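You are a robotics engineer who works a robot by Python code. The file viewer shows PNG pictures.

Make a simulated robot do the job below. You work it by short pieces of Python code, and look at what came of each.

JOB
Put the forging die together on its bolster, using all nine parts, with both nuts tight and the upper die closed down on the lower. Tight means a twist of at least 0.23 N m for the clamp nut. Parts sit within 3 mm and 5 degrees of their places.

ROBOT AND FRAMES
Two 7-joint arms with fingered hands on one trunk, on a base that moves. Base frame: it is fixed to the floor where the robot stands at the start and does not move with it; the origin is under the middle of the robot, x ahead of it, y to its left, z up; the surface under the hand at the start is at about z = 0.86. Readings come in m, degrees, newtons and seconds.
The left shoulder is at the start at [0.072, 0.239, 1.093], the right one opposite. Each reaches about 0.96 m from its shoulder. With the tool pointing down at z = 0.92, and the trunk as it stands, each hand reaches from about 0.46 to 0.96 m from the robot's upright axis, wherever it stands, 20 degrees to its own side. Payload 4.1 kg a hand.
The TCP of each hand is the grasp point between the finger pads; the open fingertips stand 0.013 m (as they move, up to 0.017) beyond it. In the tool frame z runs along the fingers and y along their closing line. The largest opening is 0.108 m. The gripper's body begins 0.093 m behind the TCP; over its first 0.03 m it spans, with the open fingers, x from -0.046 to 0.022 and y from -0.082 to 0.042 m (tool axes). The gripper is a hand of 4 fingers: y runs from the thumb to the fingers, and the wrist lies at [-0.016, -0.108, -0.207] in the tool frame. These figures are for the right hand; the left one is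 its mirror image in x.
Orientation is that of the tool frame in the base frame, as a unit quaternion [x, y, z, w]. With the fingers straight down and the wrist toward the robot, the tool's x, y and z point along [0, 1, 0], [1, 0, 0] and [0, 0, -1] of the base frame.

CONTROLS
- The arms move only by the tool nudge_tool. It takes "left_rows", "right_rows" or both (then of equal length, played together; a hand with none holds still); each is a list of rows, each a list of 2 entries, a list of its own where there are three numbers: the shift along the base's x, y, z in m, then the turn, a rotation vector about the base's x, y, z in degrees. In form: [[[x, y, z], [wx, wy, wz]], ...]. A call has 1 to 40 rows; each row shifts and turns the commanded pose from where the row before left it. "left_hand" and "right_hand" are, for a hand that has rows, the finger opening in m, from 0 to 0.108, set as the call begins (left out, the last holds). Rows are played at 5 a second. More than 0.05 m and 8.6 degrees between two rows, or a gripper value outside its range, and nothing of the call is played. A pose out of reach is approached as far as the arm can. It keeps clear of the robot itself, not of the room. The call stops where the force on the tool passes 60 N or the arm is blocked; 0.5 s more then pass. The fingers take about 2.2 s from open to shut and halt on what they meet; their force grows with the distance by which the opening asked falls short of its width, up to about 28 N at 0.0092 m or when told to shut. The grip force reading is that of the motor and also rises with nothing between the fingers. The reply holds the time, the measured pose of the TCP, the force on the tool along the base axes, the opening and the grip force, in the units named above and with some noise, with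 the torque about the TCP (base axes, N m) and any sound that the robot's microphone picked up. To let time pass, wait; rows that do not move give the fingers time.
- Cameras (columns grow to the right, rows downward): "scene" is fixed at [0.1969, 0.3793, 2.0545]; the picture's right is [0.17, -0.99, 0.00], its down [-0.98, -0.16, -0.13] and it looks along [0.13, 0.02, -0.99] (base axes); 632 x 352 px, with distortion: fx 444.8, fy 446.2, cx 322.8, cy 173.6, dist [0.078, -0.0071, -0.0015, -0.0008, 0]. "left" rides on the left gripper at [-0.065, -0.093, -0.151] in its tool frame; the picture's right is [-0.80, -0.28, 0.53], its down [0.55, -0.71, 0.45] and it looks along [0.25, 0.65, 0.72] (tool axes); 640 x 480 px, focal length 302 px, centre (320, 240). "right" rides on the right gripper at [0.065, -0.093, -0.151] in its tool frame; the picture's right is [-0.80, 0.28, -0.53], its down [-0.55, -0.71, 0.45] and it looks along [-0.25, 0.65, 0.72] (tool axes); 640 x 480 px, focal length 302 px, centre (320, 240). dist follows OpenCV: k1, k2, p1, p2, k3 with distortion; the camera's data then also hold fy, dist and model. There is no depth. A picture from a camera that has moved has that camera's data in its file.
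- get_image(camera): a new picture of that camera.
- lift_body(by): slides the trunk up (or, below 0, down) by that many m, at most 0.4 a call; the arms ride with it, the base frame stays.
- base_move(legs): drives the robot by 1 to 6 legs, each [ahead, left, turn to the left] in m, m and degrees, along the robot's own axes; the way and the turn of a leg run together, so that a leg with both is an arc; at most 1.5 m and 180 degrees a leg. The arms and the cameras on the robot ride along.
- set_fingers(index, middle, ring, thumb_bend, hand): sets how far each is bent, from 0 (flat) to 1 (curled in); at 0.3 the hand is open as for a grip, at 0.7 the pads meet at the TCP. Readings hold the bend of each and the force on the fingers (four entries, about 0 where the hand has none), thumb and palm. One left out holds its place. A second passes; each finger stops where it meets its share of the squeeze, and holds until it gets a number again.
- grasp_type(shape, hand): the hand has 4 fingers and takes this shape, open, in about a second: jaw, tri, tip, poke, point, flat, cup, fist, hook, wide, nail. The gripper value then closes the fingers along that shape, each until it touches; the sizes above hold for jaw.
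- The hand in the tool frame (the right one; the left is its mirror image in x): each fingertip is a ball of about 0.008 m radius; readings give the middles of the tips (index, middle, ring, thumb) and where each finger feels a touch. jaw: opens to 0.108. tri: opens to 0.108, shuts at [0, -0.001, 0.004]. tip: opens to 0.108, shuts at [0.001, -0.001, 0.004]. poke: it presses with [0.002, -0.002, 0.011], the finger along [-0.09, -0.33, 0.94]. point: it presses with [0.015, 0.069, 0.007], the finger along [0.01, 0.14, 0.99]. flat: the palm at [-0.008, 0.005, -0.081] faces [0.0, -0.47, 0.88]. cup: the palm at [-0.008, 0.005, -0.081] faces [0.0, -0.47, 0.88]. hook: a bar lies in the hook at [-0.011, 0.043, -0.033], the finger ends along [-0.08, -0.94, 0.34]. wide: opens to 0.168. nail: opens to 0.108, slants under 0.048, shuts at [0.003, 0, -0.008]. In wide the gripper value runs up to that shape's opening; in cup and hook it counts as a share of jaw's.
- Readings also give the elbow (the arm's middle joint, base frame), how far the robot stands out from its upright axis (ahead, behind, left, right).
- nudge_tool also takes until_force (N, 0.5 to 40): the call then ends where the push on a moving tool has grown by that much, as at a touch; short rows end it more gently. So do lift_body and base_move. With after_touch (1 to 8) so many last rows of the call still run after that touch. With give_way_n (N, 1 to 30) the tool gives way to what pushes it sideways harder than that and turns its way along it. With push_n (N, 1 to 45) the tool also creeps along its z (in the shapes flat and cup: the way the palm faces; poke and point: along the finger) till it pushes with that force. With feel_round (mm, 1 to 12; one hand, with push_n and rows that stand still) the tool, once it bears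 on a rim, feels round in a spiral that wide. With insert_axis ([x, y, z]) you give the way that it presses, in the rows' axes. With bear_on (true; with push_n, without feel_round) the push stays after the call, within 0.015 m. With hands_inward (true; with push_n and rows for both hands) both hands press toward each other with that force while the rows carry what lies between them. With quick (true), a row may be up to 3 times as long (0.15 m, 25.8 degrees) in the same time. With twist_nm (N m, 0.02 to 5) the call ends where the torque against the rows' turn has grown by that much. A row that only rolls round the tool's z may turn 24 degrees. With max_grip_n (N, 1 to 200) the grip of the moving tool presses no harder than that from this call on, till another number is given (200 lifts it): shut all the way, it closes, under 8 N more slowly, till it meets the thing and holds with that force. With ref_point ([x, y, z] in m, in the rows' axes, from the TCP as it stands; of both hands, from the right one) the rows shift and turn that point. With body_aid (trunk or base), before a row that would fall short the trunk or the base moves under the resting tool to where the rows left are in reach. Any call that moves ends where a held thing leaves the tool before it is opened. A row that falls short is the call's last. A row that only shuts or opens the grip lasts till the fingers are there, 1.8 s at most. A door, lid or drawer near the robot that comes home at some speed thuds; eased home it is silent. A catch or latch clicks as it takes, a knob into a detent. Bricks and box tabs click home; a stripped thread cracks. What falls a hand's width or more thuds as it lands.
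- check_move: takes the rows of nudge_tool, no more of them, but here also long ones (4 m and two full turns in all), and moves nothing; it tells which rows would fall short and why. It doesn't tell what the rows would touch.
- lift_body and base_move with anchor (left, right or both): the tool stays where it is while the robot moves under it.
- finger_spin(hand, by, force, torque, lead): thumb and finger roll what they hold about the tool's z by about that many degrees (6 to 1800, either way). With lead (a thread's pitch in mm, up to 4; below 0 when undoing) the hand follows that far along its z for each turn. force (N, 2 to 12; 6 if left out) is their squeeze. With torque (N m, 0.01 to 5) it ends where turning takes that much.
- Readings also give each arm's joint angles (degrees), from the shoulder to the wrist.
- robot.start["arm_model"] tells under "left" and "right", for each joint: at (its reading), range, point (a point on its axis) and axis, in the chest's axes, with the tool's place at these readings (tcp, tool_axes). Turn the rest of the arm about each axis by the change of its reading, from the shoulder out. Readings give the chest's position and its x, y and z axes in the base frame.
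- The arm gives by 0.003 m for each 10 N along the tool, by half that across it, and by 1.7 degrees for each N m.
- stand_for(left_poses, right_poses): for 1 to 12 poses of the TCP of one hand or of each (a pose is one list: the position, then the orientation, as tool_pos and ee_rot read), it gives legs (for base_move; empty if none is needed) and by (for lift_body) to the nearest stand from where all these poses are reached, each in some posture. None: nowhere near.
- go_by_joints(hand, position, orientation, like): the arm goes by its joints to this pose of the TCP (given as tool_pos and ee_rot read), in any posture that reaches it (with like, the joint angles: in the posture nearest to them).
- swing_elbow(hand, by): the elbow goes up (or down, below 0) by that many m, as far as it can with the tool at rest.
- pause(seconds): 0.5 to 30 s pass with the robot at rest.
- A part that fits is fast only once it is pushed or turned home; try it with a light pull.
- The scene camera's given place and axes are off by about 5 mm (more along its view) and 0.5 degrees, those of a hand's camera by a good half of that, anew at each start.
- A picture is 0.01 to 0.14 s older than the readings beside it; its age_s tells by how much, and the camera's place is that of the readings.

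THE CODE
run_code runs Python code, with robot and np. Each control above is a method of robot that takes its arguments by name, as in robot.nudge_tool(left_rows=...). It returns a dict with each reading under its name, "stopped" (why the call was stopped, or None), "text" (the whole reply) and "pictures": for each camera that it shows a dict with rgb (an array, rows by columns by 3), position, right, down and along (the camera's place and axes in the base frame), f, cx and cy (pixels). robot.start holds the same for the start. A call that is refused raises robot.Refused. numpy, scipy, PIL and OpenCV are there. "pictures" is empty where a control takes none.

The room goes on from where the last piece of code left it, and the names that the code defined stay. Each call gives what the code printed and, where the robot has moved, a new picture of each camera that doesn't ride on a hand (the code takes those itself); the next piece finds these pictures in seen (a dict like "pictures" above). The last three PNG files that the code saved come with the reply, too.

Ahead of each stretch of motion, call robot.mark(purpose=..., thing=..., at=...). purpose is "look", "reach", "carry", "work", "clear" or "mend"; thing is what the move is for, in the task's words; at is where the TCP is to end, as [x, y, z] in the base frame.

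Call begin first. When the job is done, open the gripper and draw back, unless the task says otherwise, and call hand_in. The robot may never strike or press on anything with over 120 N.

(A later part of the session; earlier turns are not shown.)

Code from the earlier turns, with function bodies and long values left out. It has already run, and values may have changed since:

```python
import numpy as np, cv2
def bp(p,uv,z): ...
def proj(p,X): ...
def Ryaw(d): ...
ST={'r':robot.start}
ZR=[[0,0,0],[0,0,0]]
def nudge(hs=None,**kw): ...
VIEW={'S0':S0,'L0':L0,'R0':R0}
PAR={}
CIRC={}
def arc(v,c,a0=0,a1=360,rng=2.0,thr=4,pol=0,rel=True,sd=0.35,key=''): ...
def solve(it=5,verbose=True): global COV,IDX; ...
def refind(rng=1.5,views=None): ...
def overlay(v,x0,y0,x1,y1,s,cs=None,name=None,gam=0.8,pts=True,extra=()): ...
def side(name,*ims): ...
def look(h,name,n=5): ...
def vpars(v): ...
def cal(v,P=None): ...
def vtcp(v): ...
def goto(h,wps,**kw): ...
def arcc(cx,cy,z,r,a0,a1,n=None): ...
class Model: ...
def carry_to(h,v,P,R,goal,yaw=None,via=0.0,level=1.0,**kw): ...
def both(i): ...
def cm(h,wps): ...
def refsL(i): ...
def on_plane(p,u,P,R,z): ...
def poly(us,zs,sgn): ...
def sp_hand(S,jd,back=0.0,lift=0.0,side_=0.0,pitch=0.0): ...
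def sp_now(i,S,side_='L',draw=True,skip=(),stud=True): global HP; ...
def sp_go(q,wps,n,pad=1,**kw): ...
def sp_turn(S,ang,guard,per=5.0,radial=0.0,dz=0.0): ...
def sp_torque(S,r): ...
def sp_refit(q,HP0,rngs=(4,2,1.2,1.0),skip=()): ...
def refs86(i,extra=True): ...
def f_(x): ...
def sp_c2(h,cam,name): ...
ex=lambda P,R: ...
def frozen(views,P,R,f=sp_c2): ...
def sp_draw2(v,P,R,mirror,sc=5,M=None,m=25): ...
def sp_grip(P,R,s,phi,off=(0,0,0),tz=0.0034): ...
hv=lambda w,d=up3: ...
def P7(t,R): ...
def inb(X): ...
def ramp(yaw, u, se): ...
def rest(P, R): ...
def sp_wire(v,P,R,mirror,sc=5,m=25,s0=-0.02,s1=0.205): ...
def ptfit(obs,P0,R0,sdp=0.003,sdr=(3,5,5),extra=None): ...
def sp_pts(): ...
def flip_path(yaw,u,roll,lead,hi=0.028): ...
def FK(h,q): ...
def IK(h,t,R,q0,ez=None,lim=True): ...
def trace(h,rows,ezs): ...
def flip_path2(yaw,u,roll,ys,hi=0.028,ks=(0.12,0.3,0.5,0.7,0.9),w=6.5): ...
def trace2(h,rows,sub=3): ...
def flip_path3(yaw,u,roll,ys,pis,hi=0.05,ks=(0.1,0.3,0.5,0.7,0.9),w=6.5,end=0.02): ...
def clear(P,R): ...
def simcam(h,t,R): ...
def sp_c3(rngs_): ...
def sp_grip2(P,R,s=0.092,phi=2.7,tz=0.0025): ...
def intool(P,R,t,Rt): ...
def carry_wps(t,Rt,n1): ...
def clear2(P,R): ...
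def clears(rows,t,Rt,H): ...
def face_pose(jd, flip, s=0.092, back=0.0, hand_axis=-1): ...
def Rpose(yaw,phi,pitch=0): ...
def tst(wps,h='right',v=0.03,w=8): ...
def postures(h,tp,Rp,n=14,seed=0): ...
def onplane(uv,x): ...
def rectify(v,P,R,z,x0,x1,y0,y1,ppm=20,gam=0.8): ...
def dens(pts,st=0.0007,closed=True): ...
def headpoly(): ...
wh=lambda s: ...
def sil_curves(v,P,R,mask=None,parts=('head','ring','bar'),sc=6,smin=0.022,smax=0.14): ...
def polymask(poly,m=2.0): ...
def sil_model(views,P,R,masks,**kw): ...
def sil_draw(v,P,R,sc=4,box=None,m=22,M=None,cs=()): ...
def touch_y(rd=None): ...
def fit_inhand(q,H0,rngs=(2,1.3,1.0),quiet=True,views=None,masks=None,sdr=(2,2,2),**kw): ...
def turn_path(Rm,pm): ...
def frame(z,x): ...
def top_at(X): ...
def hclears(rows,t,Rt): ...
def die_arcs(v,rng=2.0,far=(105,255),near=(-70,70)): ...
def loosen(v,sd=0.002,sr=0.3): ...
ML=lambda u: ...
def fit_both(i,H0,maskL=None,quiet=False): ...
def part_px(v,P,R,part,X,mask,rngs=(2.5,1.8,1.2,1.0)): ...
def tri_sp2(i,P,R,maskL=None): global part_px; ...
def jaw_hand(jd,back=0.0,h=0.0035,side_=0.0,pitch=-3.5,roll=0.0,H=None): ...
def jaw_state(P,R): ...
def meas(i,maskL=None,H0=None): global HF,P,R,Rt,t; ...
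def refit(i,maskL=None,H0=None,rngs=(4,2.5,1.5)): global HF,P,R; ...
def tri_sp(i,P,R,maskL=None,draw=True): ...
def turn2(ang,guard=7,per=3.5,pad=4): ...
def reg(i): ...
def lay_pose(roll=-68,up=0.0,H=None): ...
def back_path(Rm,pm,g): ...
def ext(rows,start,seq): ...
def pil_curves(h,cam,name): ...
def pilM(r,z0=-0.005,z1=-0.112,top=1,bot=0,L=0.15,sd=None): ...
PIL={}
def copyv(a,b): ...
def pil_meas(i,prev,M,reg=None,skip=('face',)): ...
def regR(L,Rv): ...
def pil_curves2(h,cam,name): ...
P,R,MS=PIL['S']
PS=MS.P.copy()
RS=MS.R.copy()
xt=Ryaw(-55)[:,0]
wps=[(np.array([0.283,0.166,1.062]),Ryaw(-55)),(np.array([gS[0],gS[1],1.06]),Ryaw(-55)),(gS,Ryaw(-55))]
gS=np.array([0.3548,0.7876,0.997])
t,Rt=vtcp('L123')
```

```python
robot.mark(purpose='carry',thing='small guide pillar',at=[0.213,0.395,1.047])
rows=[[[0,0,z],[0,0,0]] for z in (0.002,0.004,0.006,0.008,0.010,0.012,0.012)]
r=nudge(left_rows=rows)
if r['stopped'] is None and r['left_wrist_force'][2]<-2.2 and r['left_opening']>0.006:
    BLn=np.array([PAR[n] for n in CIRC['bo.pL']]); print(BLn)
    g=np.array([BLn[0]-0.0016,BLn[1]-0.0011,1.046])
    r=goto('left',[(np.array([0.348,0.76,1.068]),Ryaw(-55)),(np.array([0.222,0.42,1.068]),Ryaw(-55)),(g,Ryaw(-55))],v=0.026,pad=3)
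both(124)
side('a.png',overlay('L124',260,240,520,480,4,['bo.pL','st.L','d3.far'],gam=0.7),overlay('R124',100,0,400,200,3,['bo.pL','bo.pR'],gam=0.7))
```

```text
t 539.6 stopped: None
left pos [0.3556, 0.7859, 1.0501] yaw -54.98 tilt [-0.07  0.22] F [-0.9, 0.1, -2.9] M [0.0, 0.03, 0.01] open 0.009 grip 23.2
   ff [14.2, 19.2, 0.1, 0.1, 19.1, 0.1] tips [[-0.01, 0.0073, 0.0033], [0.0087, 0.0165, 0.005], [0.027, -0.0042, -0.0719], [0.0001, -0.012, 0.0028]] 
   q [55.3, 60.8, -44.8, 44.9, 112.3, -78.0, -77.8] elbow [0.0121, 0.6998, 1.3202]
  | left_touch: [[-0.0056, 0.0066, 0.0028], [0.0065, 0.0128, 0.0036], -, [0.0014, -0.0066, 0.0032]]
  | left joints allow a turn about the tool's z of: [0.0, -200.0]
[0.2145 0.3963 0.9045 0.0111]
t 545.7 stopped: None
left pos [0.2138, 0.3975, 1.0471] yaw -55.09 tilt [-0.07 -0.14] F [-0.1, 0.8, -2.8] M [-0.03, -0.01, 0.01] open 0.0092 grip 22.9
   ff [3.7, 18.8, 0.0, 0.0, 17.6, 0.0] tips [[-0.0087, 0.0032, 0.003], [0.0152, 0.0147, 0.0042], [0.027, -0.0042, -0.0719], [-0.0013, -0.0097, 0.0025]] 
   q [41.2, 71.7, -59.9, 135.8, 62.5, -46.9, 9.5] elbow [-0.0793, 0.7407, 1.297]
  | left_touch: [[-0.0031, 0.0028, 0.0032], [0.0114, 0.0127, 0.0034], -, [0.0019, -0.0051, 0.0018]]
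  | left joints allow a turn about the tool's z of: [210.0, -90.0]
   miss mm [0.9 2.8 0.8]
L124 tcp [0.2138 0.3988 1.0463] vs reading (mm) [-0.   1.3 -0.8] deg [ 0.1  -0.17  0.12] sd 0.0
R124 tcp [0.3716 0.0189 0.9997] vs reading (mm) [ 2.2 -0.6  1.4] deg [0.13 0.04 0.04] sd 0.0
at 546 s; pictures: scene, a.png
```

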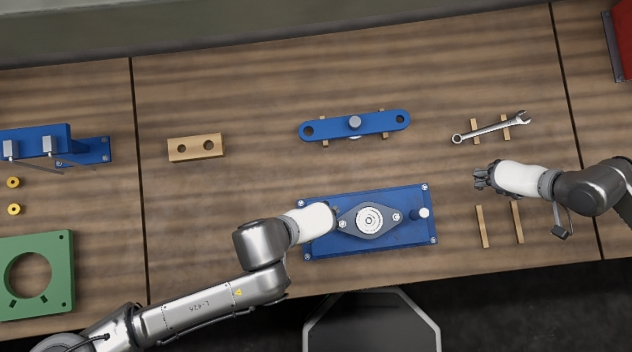

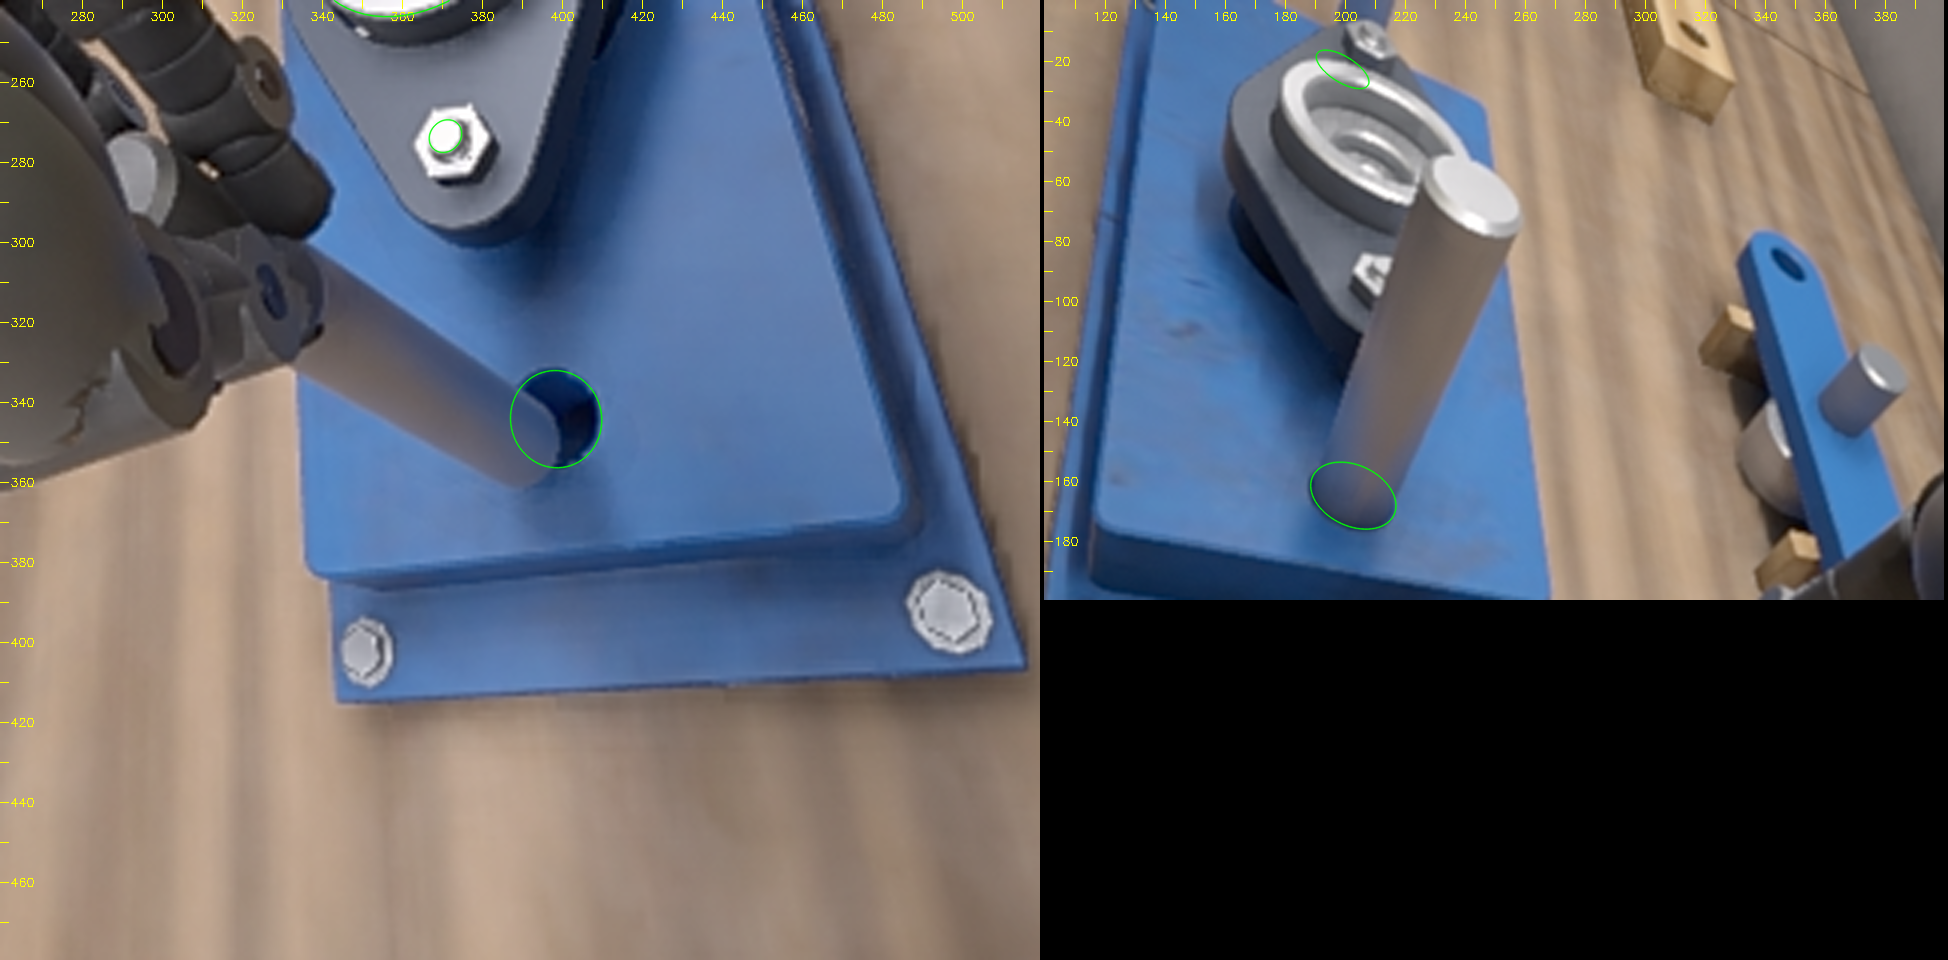

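```python
def regL(L,Rv=None):
    arc(L,'st.L',100,260,2.,pol=-1); arc(L,'st.L',-60,60,2.,pol=-1,key='n'); arc(L,'bo.pL',-20,110,2.,pol=1); die_arcs(L,2.0)
loosen('L124',0.0015,0.15); regL('L124'); 
vpars('R124'); arc('R124','d3.near',-70,0,1.5,pol=-1);arc('R124','up.hL',0,360,1.5,pol=1); arc('R124','up.knob',100,260,1.5); arc('R124','st.L',100,260,1.5,pol=-1)
solve(3,9); refind(1.2,['L124','R124']); solve(3,9)
side('a.png',overlay('L124',320,170,440,380,5,['bo.pL','st.L','d3.far','d3.near'],gam=0.7),overlay('R124',170,0,270,90,9,['st.L','d3.far'],gam=0.7))
```

```text
L124/st.L:0.98(7) L124/st.L:0.28(8) L124/bo.pL:0.34(20) L124/d3.far:0.13(67) L124/d3.near:1.00(62) R124/d3.near:0.65(25) R124/up.hL:0.25(32) R124/up.knob:0.45(22) R124/st.L:0.25(8)
L124/st.L:0.57(5) L124/st.L:0.16(8) L124/bo.pL:0.33(20) L124/d3.far:0.14(66) L124/d3.near:0.64(44) R124/d3.near:0.44(24) R124/up.hL:0.24(32) R124/up.knob:0.44(22) R124/st.L:0.24(8)
at 546 s; pictures: a.png
```

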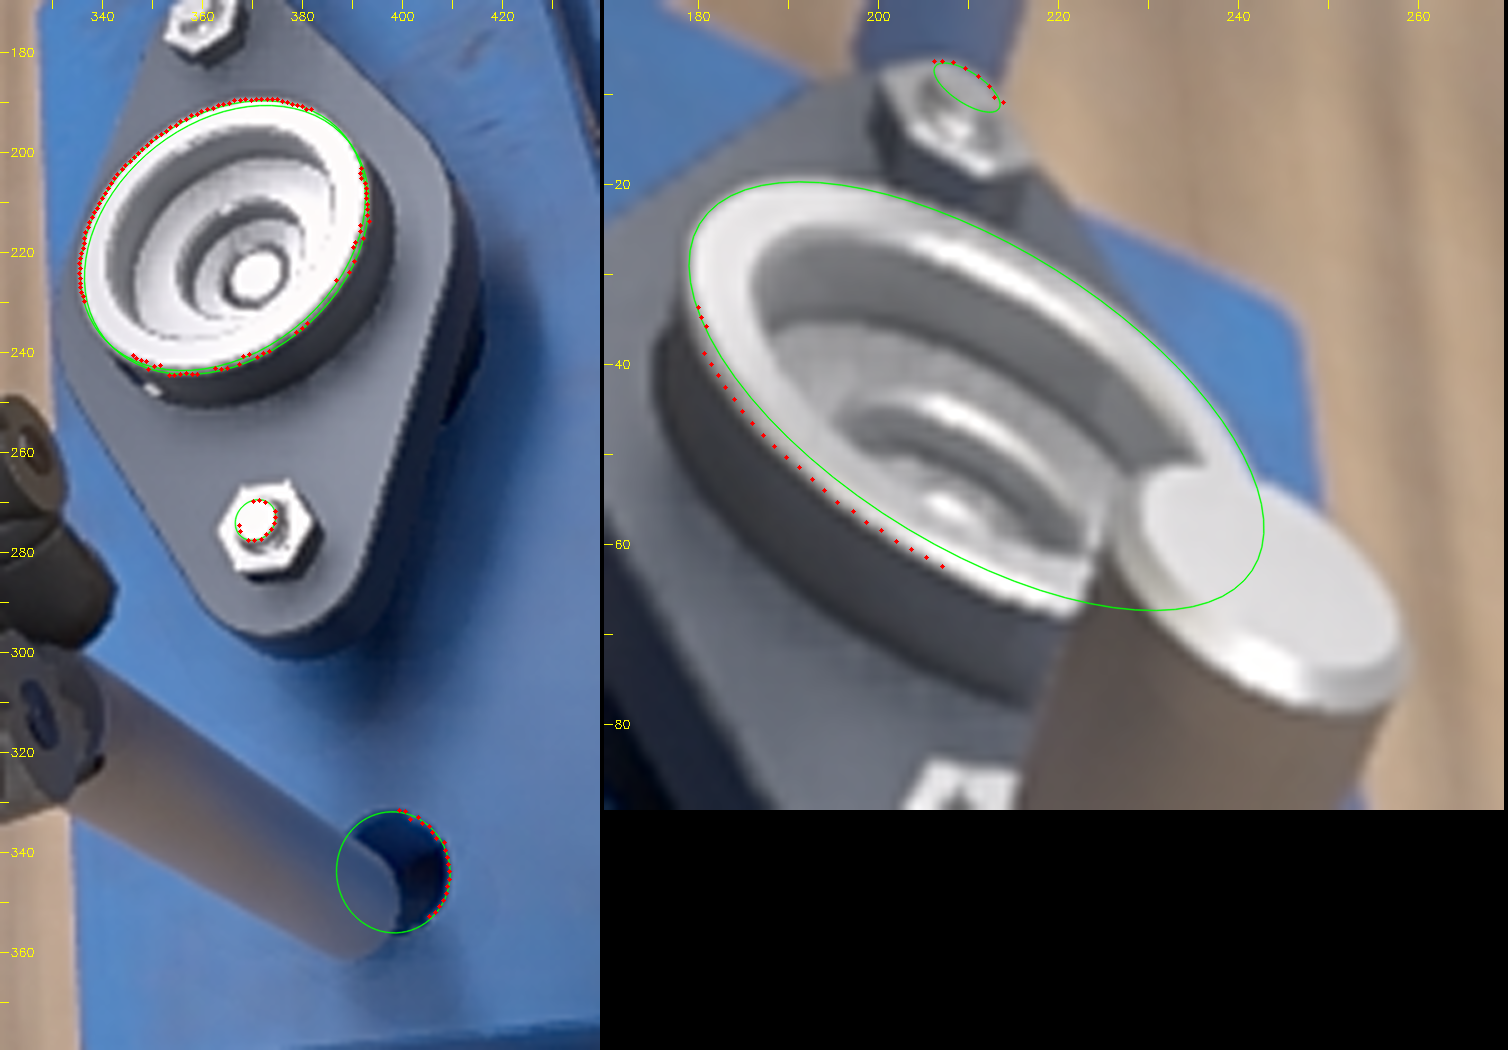

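```python
def pil_curves3(h,cam,name):
    if name=='right':
        h=dict(h); h['z0'],h['z1']=h['rz0'],h['rz1']; return [c for c in pil_curves(h,cam,name) if c[0] in('s0','s1')]
    o=pil_curves(h,cam,name); a=np.degrees(np.arctan2(cam[1],cam[0]))
    o=[c for c in o if c[0] not in('far',)]
    if h['top']>0.5: o.append(('rim',arcc(0,0,-h['ch'],h['r'],a-30,a+100),0))
    return o
MS=Model(pil_curves3,dict(r=0.00985,ch=0.0015,z0=-0.05,z1=-0.142,top=1,bot=1,L=0.151,rz0=-0.125,rz1=-0.135),{'r':0.0003})
t,Rt=vtcp('L124'); P0=t+Rt@np.array([0.0055,0.003,-0.0205])
MS.P,MS.R=P0,np.eye(3); a=MS.draw('L124',270,260,420,380,6)
MS.fit(['L124'],P0,np.eye(3),sd_p=(0.002,0.002,0.001),sd_r=(3,3,0.01),rngs=(4,3,2,1.5,1),skip=('face',))
foot=MS.P-MS.R[:,2]*MS.shape['L']; print('top in tool',(Rt.T@(MS.P-t)*1000).round(1),'foot',foot,(foot-BLn[:3])*1000)
side('a.png',a,MS.draw('L124',270,260,420,380,6,['bo.pL'])); side('b.png',MS.draw('R124',180,0,240,40,14))
```

```text
P [0.2219 0.3975 1.0676] tilt [ 1.91 -2.82] yaw 0.05 sd mm [0.57 0.24 0.72] deg [0.09 0.14 0.01] [('s0', 39, 0.18), ('s1', 39, 0.23), ('bot', 26, 0.15), ('rim', 21, 0.16)]
top in tool [  6.7   5.4 -20.1] foot [0.2169 0.4049 0.9168] [ 2.3286  8.6354 12.3339]
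at 546 s; pictures: a.png, b.png
```

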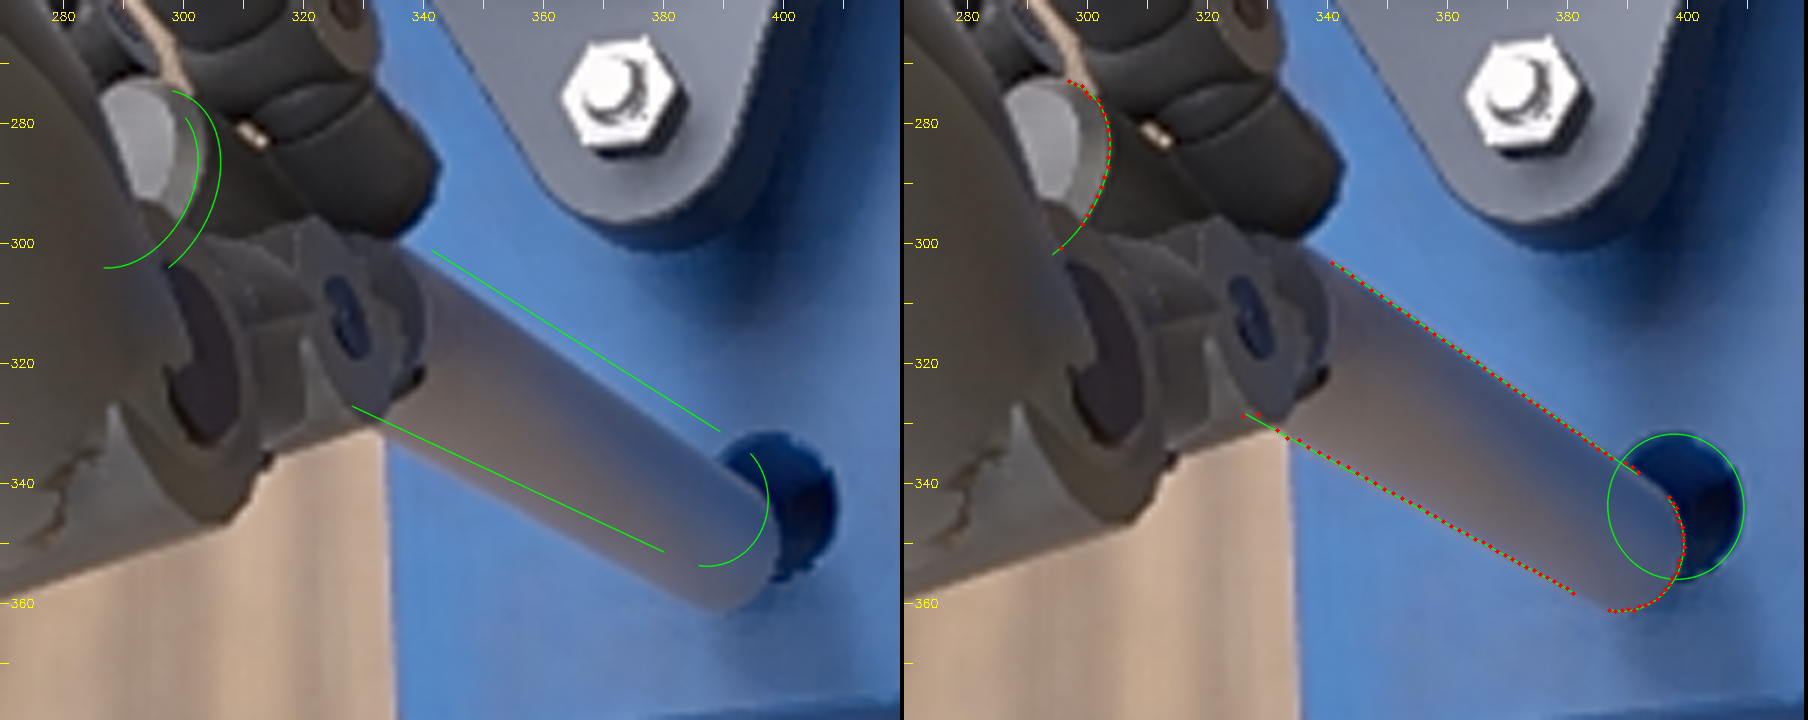

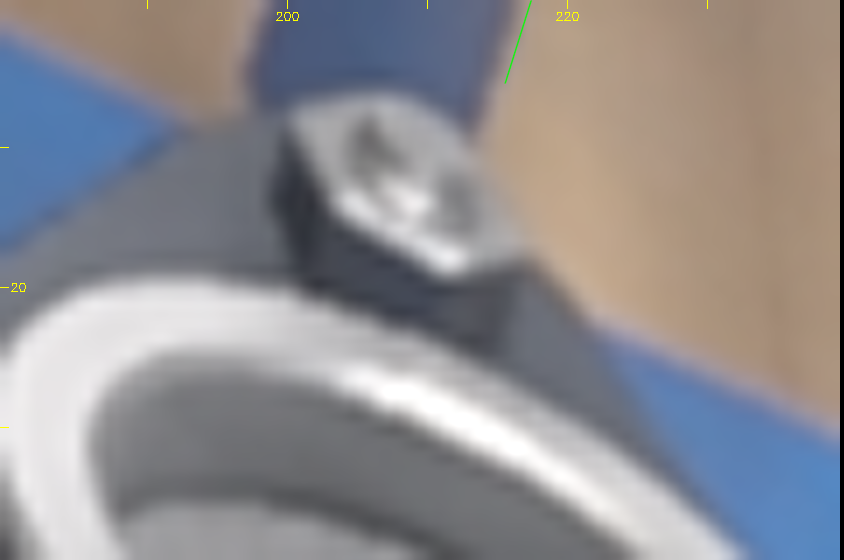

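```python
def pil_curves3(h,cam,name):
    if name=='right':
        h1=dict(h); h1['z0'],h1['z1']=h['rz0'],h['rz1']; h2=dict(h); h2['z0'],h2['z1']=h['qz0'],h['qz1']
        return [c for c in pil_curves(h1,cam,name) if c[0]=='s0']+[c for c in pil_curves(h2,cam,name) if c[0]=='s1']
    o=pil_curves(h,cam,name); a=np.degrees(np.arctan2(cam[1],cam[0]))
    o=[c for c in o if c[0] not in('far',)]
    if h['top']>0.5: o.append(('rim',arcc(0,0,-h['ch'],h['r'],a-30,a+100),0))
    return o
def rz_for(M,v):
    p=cal(v); cam=M.R.T@(p['position']-M.P); h=dict(M.shape); h['z0'],h['z1']=-0.08,-0.15
    for nm,(X,N),pol in pil_curves(h,cam,'right')[:2]:
        uv=proj(p,M.P+X@M.R.T); ok=(uv[:,1]>1.5)&(uv[:,1]<7); print(nm,uv[ok].round(1).tolist(),X[ok,2].round(3))
        if ok.sum()>1:
            k='r' if nm=='s0' else 'q'; M.shape[k+'z0'],M.shape[k+'z1']=X[ok,2][0],X[ok,2][-1]
MS.f=pil_curves3; MS.shape.update(qz0=-0.13,qz1=-0.14); rz_for(MS,'R124')
MS.sd={'r':0.0003,'L':0.001}
MS.fit(['L124','R124'],MS.P,MS.R,sd_p=(0.002,0.002,0.001),sd_r=(3,3,0.01),rngs=(2,1.5,1),skip=('face',),fit_shape=True)
foot=MS.P-MS.R[:,2]*MS.shape['L']; print('top in tool',(Rt.T@(MS.P-t)*1000).round(1),'foot',foot,(foot-BLn[:3])*1000)
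side('b.png',MS.draw('R124',180,0,240,40,14))
robot.mark(purpose='carry',thing='small guide pillar',at=[0.208,0.396,1.04])
r=carry_to('left','L124',foot,MS.R,[BLn[0],BLn[1],0.9095],v_=0.004,w=1.3,pad=2)
both(125)
side('a.png',overlay('L125',270,240,440,390,6,['bo.pL','st.L'],gam=0.7))
```

```text
s0 [[216.7, 1.9], [216.2, 3.2], [215.8, 4.6], [215.4, 5.9]] [-0.13  -0.132 -0.134 -0.136]
s1 [[198.3, 1.6], [197.9, 3.0], [197.5, 4.3], [197.2, 5.7], [196.8, 7.0]] [-0.143 -0.145 -0.146 -0.148 -0.15 ]
P [0.2212 0.3977 1.0682] tilt [ 1.87 -2.85] yaw 0.05 sd mm [0.47 0.2  0.6 ] deg [0.1  0.2  0.01] [('s0', 40, 0.16), ('s1', 39, 0.21), ('bot', 26, 0.16), ('rim', 21, 0.16), ('s0', 29, 0.07), ('s1', 31, 0.22)]
{'r': np.float64(9.71), 'ch': 1.5, 'z0': -50.0, 'z1': -142.0, 'top': 1000, 'bot': 1000, 'L': np.float64(150.61), 'rz0': np.float64(-130.26), 'rz1': np.float64(-135.64), 'qz0': np.float64(-142.82), 'qz1': np.float64(-150.0)}
top in tool [  6.2   4.9 -20.8] foot [0.2163 0.4052 0.9179] [ 1.7652  8.8537 13.375 ]
t 546.7 stopped: stopped in row 3 (left hand): the held thing left the tool; the commanded pose is now the measured one
left pos [0.2119, 0.3963, 1.0456] yaw -54.98 tilt [ 0.64 -0.88] F [0.1, 0.1, -0.3] M [-0.01, 0.02, 0.03] open 0.0 grip 4.7
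   ff [0.0, 0.0, 0.0, 0.0, 0.0, 0.0] tips [[-0.0098, 0.004, 0.0047], [0.009, 0.0072, 0.0044], [0.0265, -0.0079, -0.0608], [-0.0013, -0.007, 0.003]] 
   q [40.2, 72.0, -59.6, 136.1, 61.8, -45.7, 9.3] elbow [-0.0814, 0.7399, 1.2963]
  | left joints allow a turn about the tool's z of: [210.0, -90.0]
  | stopped in row 3 (left hand): the held thing left the tool; the commanded pose is now the measured one
L125 tcp [0.2115 0.3974 1.0465] vs reading (mm) [-0.4  1.1  0.9] deg [ 0.16 -0.04 -0.11] sd 0.00014
R125 tcp [0.3715 0.0187 0.9998] vs reading (mm) [ 1.9 -0.6  1.8] deg [0.14 0.04 0.03] sd 4e-05
at 548 s; pictures: scene, b.png, a.png
```

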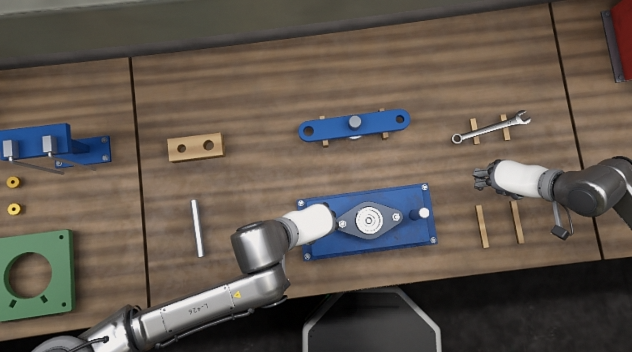

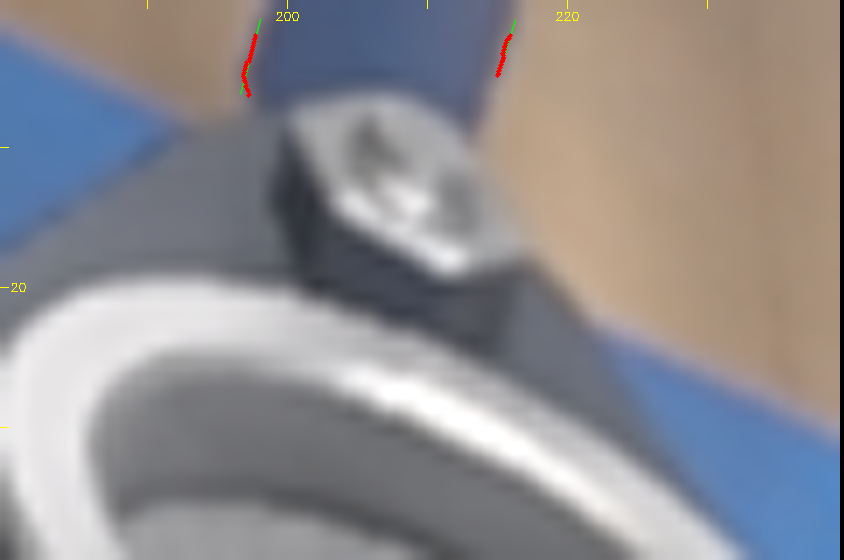

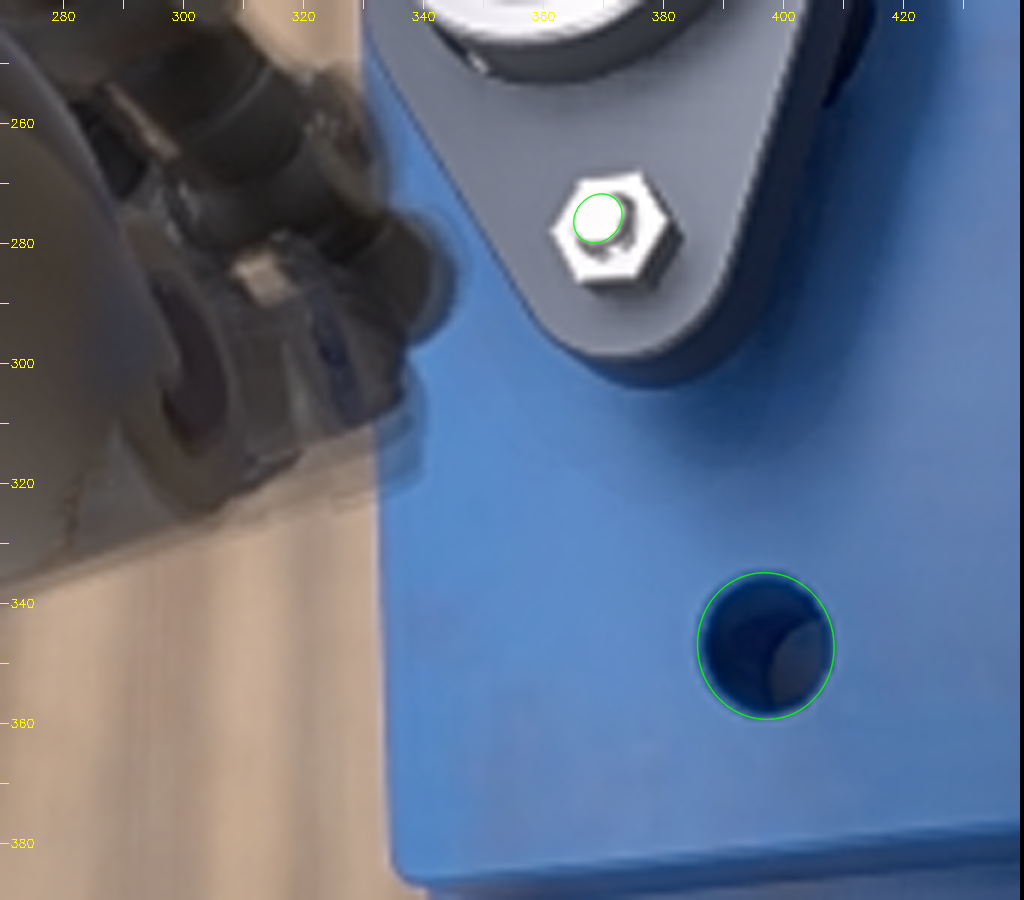

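```python
ims=[]
for k in range(3):
    q=robot.get_image(camera='scene'); p=q['pictures']['scene']; ims.append(cv2.resize(p['rgb'][120:352,0:330],None,fx=2,fy=2,interpolation=cv2.INTER_CUBIC)); print(q.get('t'),p.get('age_s'))
side('a.png',*ims)
print(r['text'])
```

```text
None 0.074
None 0.045
None 0.061
t: 546.7
left_tool_pos: [0.2119, 0.3963, 1.0456]
left_ee_rot: [0.954, 0.301, 0.003, 0.009]
left_wrist_force: [0.1, 0.1, -0.3]
left_moment: [-0.01, 0.02, 0.03]
left_opening: 0.0
left_grasp_force: 4.7
left_shape: tri
left_bend: [0.69, 0.7, 0.95, 0.7]
left_finger forces: [0.0, 0.0, 0.0, 0.0, 0.0, 0.0]
left_fingertips: [[-0.0098, 0.004, 0.0047], [0.009, 0.0072, 0.0044], [0.0265, -0.0079, -0.0608], [-0.0013, -0.007, 0.003]]
left_joint angles: [40.2, 72.0, -59.6, 136.1, 61.8, -45.7, 9.3]
left_elbow: [-0.0814, 0.7399, 1.2963]
right_tool_pos: [0.3696, 0.0193, 0.998]
right_ee_rot: [0.132, 0.991, 0.0, 0.0]
right_wrist_force: [-0.1, 0.4, -0.4]
right_moment: [-0.02, 0.0, -0.01]
right_opening: 0.0262
right_grasp_force: 0.0
right_shape: tri
right_bend: [0.6, 0.6, 0.95, 0.6]
right_finger forces: [0.0, 0.0, 0.0, 0.0, 0.0, 0.0]
right_fingertips: [[0.0098, 0.0213, 0.004], [-0.0096, 0.0209, 0.0041], [-0.0267, -0.0088, -0.0602], [-0.0003, -0.0222, 0.0031]]
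right_joint angles: [34.6, 55.9, -40.0, 91.8, -92.9, 57.5, 140.2]
right_elbow: [0.1313, -0.3353, 1.2045]
left joints allow a turn about the tool's z of: [210.0, -90.0]
trunk travel left (down, up): [-0.877, 0.063]
robot x, y, heading: [-0.2307, 0.1363, 9.8]
stands out: [0.636, 0.289, 0.639, 0.606]
chest position: [-0.229, 0.1337, 1.3701]
chest axes: [[0.9854, 0.17, -0.0038], [-0.17, 0.9855, 0.0002], [0.0038, 0.0005, 1.0]]
stopped in row 3 (left hand): the held thing left the tool; the commanded pose is now the measured one
at 551 s; pictures: a.png
```

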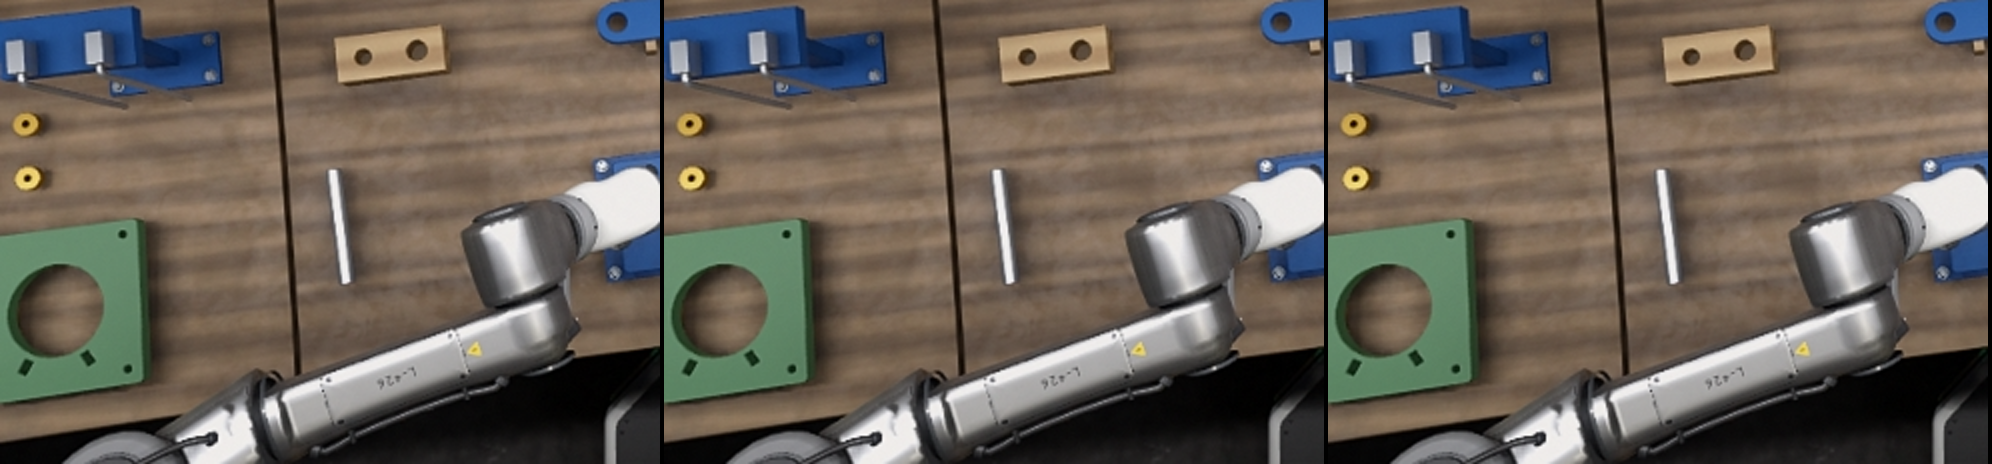

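```python
print(robot.start['arm_model']['left'])
look('scene','S126',8)
p=cal('S126')
side('a.png',overlay('S126',140,190,200,275,12,[],gam=1,pts=False), overlay('S126',150,120,240,175,8,[],gam=1,pts=False))
```

```text
{'at': [5.2, 89.59, 39.56, 123.45, 93.0, -96.91, 34.55], 'range': [[-66.0, 170.0], [-23.0, 147.0], [-147.0, 147.0], [2.0, 144.0], [-164.0, 164.0], [-115.0, 115.0], [-172.0, 172.0]], 'point': [[0.0664, 0.1631, 0.0009], [0.0684, 0.2366, 0.0012], [0.0715, 0.3514, 0.0008], [0.1013, 0.6188, 0.022], [0.1754, 0.5851, 0.0964], [0.3345, 0.5119, 0.2512], [0.3678, 0.5121, 0.2075]], 'axis': [[0.001, -0.9546, -0.2978], [0.9956, -0.027, 0.0898], [-0.0274, -0.9996, 0.0034], [0.7032, -0.0217, -0.7106], [-0.5777, 0.5652, -0.589], [-0.4507, -0.8224, -0.3472], [-0.6062, -0.0036, 0.7953]], 'slides': [False, False, False, False, False, False, False], 'tcp': [0.4438, 0.4966, 0.0448], 'tool_axes': [[-0.0004, 1.0, 0.0042], [1.0, 0.0004, 0.0055], [0.0055, 0.0042, -1.0]], 'ax': array([[ 0.001 , -0.9546, -0.2978],
       [ 0.9956, -0.027 ,  0.0898],
       [-0.0274, -0.9996,  0.0034],
       [ 0.7032, -0.0217, -0.7106],
       [-0.5777,  0.5652, -0.589 ],
       [-0.4507, -0.8224, -0.3472],
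       [-0.6062, -0.0036,  0.7953]]), 'pt': array([[0.0664, 0.1631, 0.0009],
       [0.0684, 0.2366, 0.0012],
       [0.0715, 0.3514, 0.0008],
       [0.1013, 0.6188, 0.022 ],
       [0.1754, 0.5851, 0.0964],
       [0.3345, 0.5119, 0.2512],
       [0.3678, 0.5121, 0.2075]]), 'rg': array([[ -66.,  170.],
       [ -23.,  147.],
       [-147.,  147.],
       [   2.,  144.],
       [-164.,  164.],
       [-115.,  115.],
       [-172.,  172.]]), 'R': array([[-0.0004,  1.    ,  0.0055],
       [ 1.    ,  0.0004,  0.0042],
       [ 0.0042,  0.0055, -1.    ]])}
at 554 s; pictures: a.png
```

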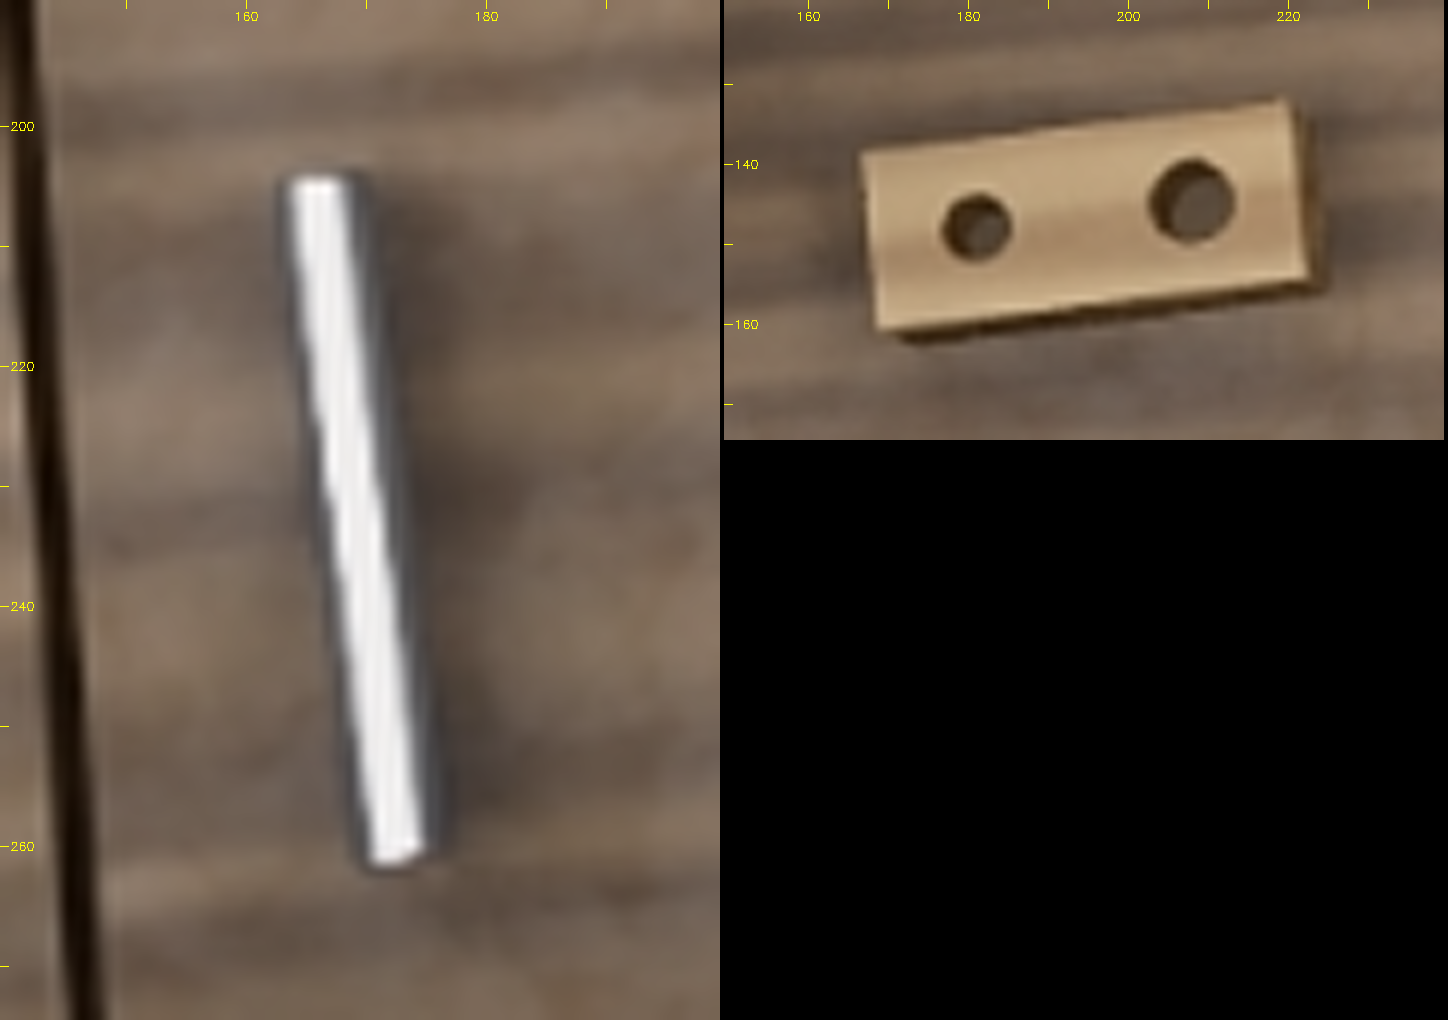

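```python
look('scene','S127',8)
def ends(v):
    g=VIEW[v]['rgb'].astype(float).mean(2); o=[]
    for y in range(208,258):
        row=g[y,150:190]; w=np.clip(row-170,0,None); o.append((y,150+(w*np.arange(40)).sum()/w.sum()))
    o=np.array(o); k=np.polyfit(o[:,0],o[:,1],1); return np.polyval(k,204.0),np.polyval(k,261.5)
print(ends('S126'),ends('S127'))
e=ends('S127'); p=cal('S127')
E1=bp(p,np.array([e[0]+0.3,204.0]),0.871); E0=bp(p,np.array([e[1]+0.3,261.7]),0.871); print(E1,E0,np.linalg.norm(E1-E0),np.degrees(np.arctan2(*(E1-E0)[1::-1])))
```

```text
(np.float64(165.68250174680315), np.float64(172.80631954073075)) (np.float64(165.67941846949725), np.float64(172.80728216450328))
[0.2081 0.8061 0.871 ] [0.0664 0.7564 0.871 ] 0.15022019342931028 19.3158016490954
at 557 s; pictures: none, as the robot has not moved
```

```python
dP=(E1-E0)/np.linalg.norm(E1-E0); G=E1-0.055*dP; yw=19.3+90; print(G, Ryaw(yw)[:,0])
def Rside(az,pitch=0):  # hand level, tool x down, fingers toward azimuth az
    z=np.array([np.cos(np.radians(az)),np.sin(np.radians(az)),0]); return frame(z,[0,0,-1])
Gh=np.r_[G[:2],0.95]; Gg=np.r_[G[:2],0.874]
q=np.array(ST['r']['left_joint angles'])
print('pick'); postures('left',Gg,Ryaw(yw),n=10)
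for az in (0,-30,-50,-70,-90):
    print(az); postures('left',np.array([0.2145,0.3963,0.968]),Rside(az),n=8)
w1=[(np.array([0.19,0.55,1.05]),Ryaw(0)),(np.array([0.165,0.72,1.01]),Ryaw(60)),(Gh,Ryaw(yw)),(Gg,Ryaw(yw))]
cm('left',w1)
```

```text
[0.1562 0.7879 0.871 ] [-0.9438 -0.3305  0.    ]
pick
    (np.float64(1.02), [18.0, 7.0, 27.0, 81.0, -36.0, -90.0, 73.0], [-0.07, 0.46, 1.02])
    (np.float64(1.03), [11.0, 21.0, 7.0, 84.0, -18.0, -98.0, 89.0], [-0.12, 0.53, 1.03])
    (np.float64(1.04), [27.0, -2.0, 47.0, 79.0, -51.0, -79.0, 63.0], [-0.01, 0.41, 1.04])
    (np.float64(1.09), [44.0, -9.0, 78.0, 77.0, -70.0, -61.0, 52.0], [0.07, 0.37, 1.09])
    (np.float64(1.2), [19.0, 62.0, -30.0, 82.0, -149.0, 92.0, -66.0], [-0.13, 0.72, 1.2])
    (np.float64(1.27), [35.0, 70.0, -61.0, 80.0, -133.0, 82.0, -53.0], [-0.09, 0.74, 1.27])
    (np.float64(1.28), [39.0, 71.0, -68.0, 79.0, -130.0, 80.0, -51.0], [-0.08, 0.74, 1.28])
    (np.float64(1.29), [42.0, 73.0, -85.0, 98.0, 47.0, -79.0, 152.0], [-0.09, 0.74, 1.29])
    (np.float64(1.31), [48.0, 73.0, -95.0, 98.0, 50.0, -76.0, 155.0], [-0.07, 0.74, 1.31])
    (np.float64(1.33), [56.0, 71.0, -96.0, 78.0, -119.0, 69.0, -44.0], [-0.04, 0.73, 1.33])
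0
    (np.float64(1.0), [-15.0, 12.0, -37.0, 95.0, -96.0, -62.0, -164.0], [-0.29, 0.43, 1.0])
    (np.float64(1.0), [-9.0, 19.0, -46.0, 95.0, -88.0, -72.0, -164.0], [-0.26, 0.47, 1.0])
    (np.float64(1.02), [-28.0, -10.0, -19.0, 118.0, 82.0, 32.0, -8.0], [-0.33, 0.27, 1.02])
    (np.float64(1.02), [1.0, 29.0, -56.0, 119.0, 106.0, 88.0, -4.0], [-0.21, 0.54, 1.02])
    (np.float64(1.02), [2.0, 28.0, -62.0, 96.0, -76.0, -88.0, -162.0], [-0.2, 0.53, 1.02])
-30
    (np.float64(1.02), [-28.0, -9.0, -4.0, 121.0, 62.0, -12.0, 20.0], [-0.33, 0.28, 1.02])
    (np.float64(1.02), [-27.0, -5.0, -13.0, 110.0, -4.0, 5.0, 86.0], [-0.34, 0.31, 1.02])
    (np.float64(1.03), [-26.0, -23.0, 9.0, 121.0, 71.0, -29.0, 5.0], [-0.29, 0.21, 1.03])
    (np.float64(1.04), [-15.0, 30.0, -31.0, 99.0, -106.0, -32.0, -142.0], [-0.31, 0.54, 1.04])
    (np.float64(1.06), [-7.0, 39.0, -47.0, 99.0, -93.0, -47.0, -146.0], [-0.27, 0.6, 1.06])
    (np.float64(1.09), [5.0, 47.0, -66.0, 100.0, -83.0, -62.0, -145.0], [-0.21, 0.64, 1.09])
    (np.float64(1.13), [15.0, 52.0, -75.0, 123.0, 113.0, 75.0, 15.0], [-0.15, 0.67, 1.13])
-50
    (np.float64(1.01), [-14.0, -23.0, 28.0, 118.0, 74.0, -61.0, 6.0], [-0.23, 0.24, 1.01])
    (np.float64(1.02), [-20.0, 22.0, -23.0, 109.0, 9.0, 8.0, 93.0], [-0.33, 0.49, 1.02])
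    (np.float64(1.03), [-20.0, 23.0, -15.0, 118.0, 84.0, -6.0, 22.0], [-0.34, 0.49, 1.03])
    (np.float64(1.11), [-1.0, 51.0, -47.0, 96.0, -113.0, -34.0, -116.0], [-0.24, 0.66, 1.11])
    (np.float64(1.16), [16.0, 58.0, -75.0, 96.0, -95.0, -52.0, -122.0], [-0.16, 0.69, 1.16])
    (np.float64(1.17), [18.0, 60.0, -77.0, 119.0, 103.0, 55.0, 31.0], [-0.15, 0.7, 1.17])
-70
    (np.float64(1.01), [6.0, -23.0, 50.0, 110.0, 72.0, -94.0, 6.0], [-0.13, 0.26, 1.01])
    (np.float64(1.02), [-14.0, 22.0, -2.0, 110.0, 105.0, -38.0, 8.0], [-0.29, 0.51, 1.02])
    (np.float64(1.1), [-4.0, 48.0, -44.0, 105.0, 31.0, 22.0, 91.0], [-0.25, 0.64, 1.1])
    (np.float64(1.12), [-0.0, 52.0, -50.0, 108.0, 46.0, 24.0, 79.0], [-0.23, 0.67, 1.12])
    (np.float64(1.17), [16.0, 60.0, -61.0, 91.0, -134.0, -38.0, -84.0], [-0.16, 0.71, 1.17])
    (np.float64(1.22), [35.0, 62.0, -92.0, 88.0, -112.0, -53.0, -96.0], [-0.08, 0.71, 1.22])
-90
    (np.float64(1.02), [18.0, -16.0, 57.0, 99.0, 70.0, -115.0, 5.0], [-0.06, 0.31, 1.02])
    (np.float64(1.17), [20.0, 59.0, -73.0, 93.0, 29.0, 43.0, 103.0], [-0.14, 0.7, 1.17])
    (np.float64(1.19), [25.0, 61.0, -80.0, 95.0, 37.0, 44.0, 98.0], [-0.12, 0.71, 1.19])
    (np.float64(1.21), [32.0, 61.0, -73.0, 82.0, -154.0, -48.0, -60.0], [-0.08, 0.71, 1.21])
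left every row is in reach
left fingertips at the last pose, as now bent (base frame): [[0.164, 0.8, 0.869], [0.147, 0.782, 0.876], [0.132, 0.774, 0.942], [0.157, 0.794, 0.875]]
at 559 s; pictures: scene
```

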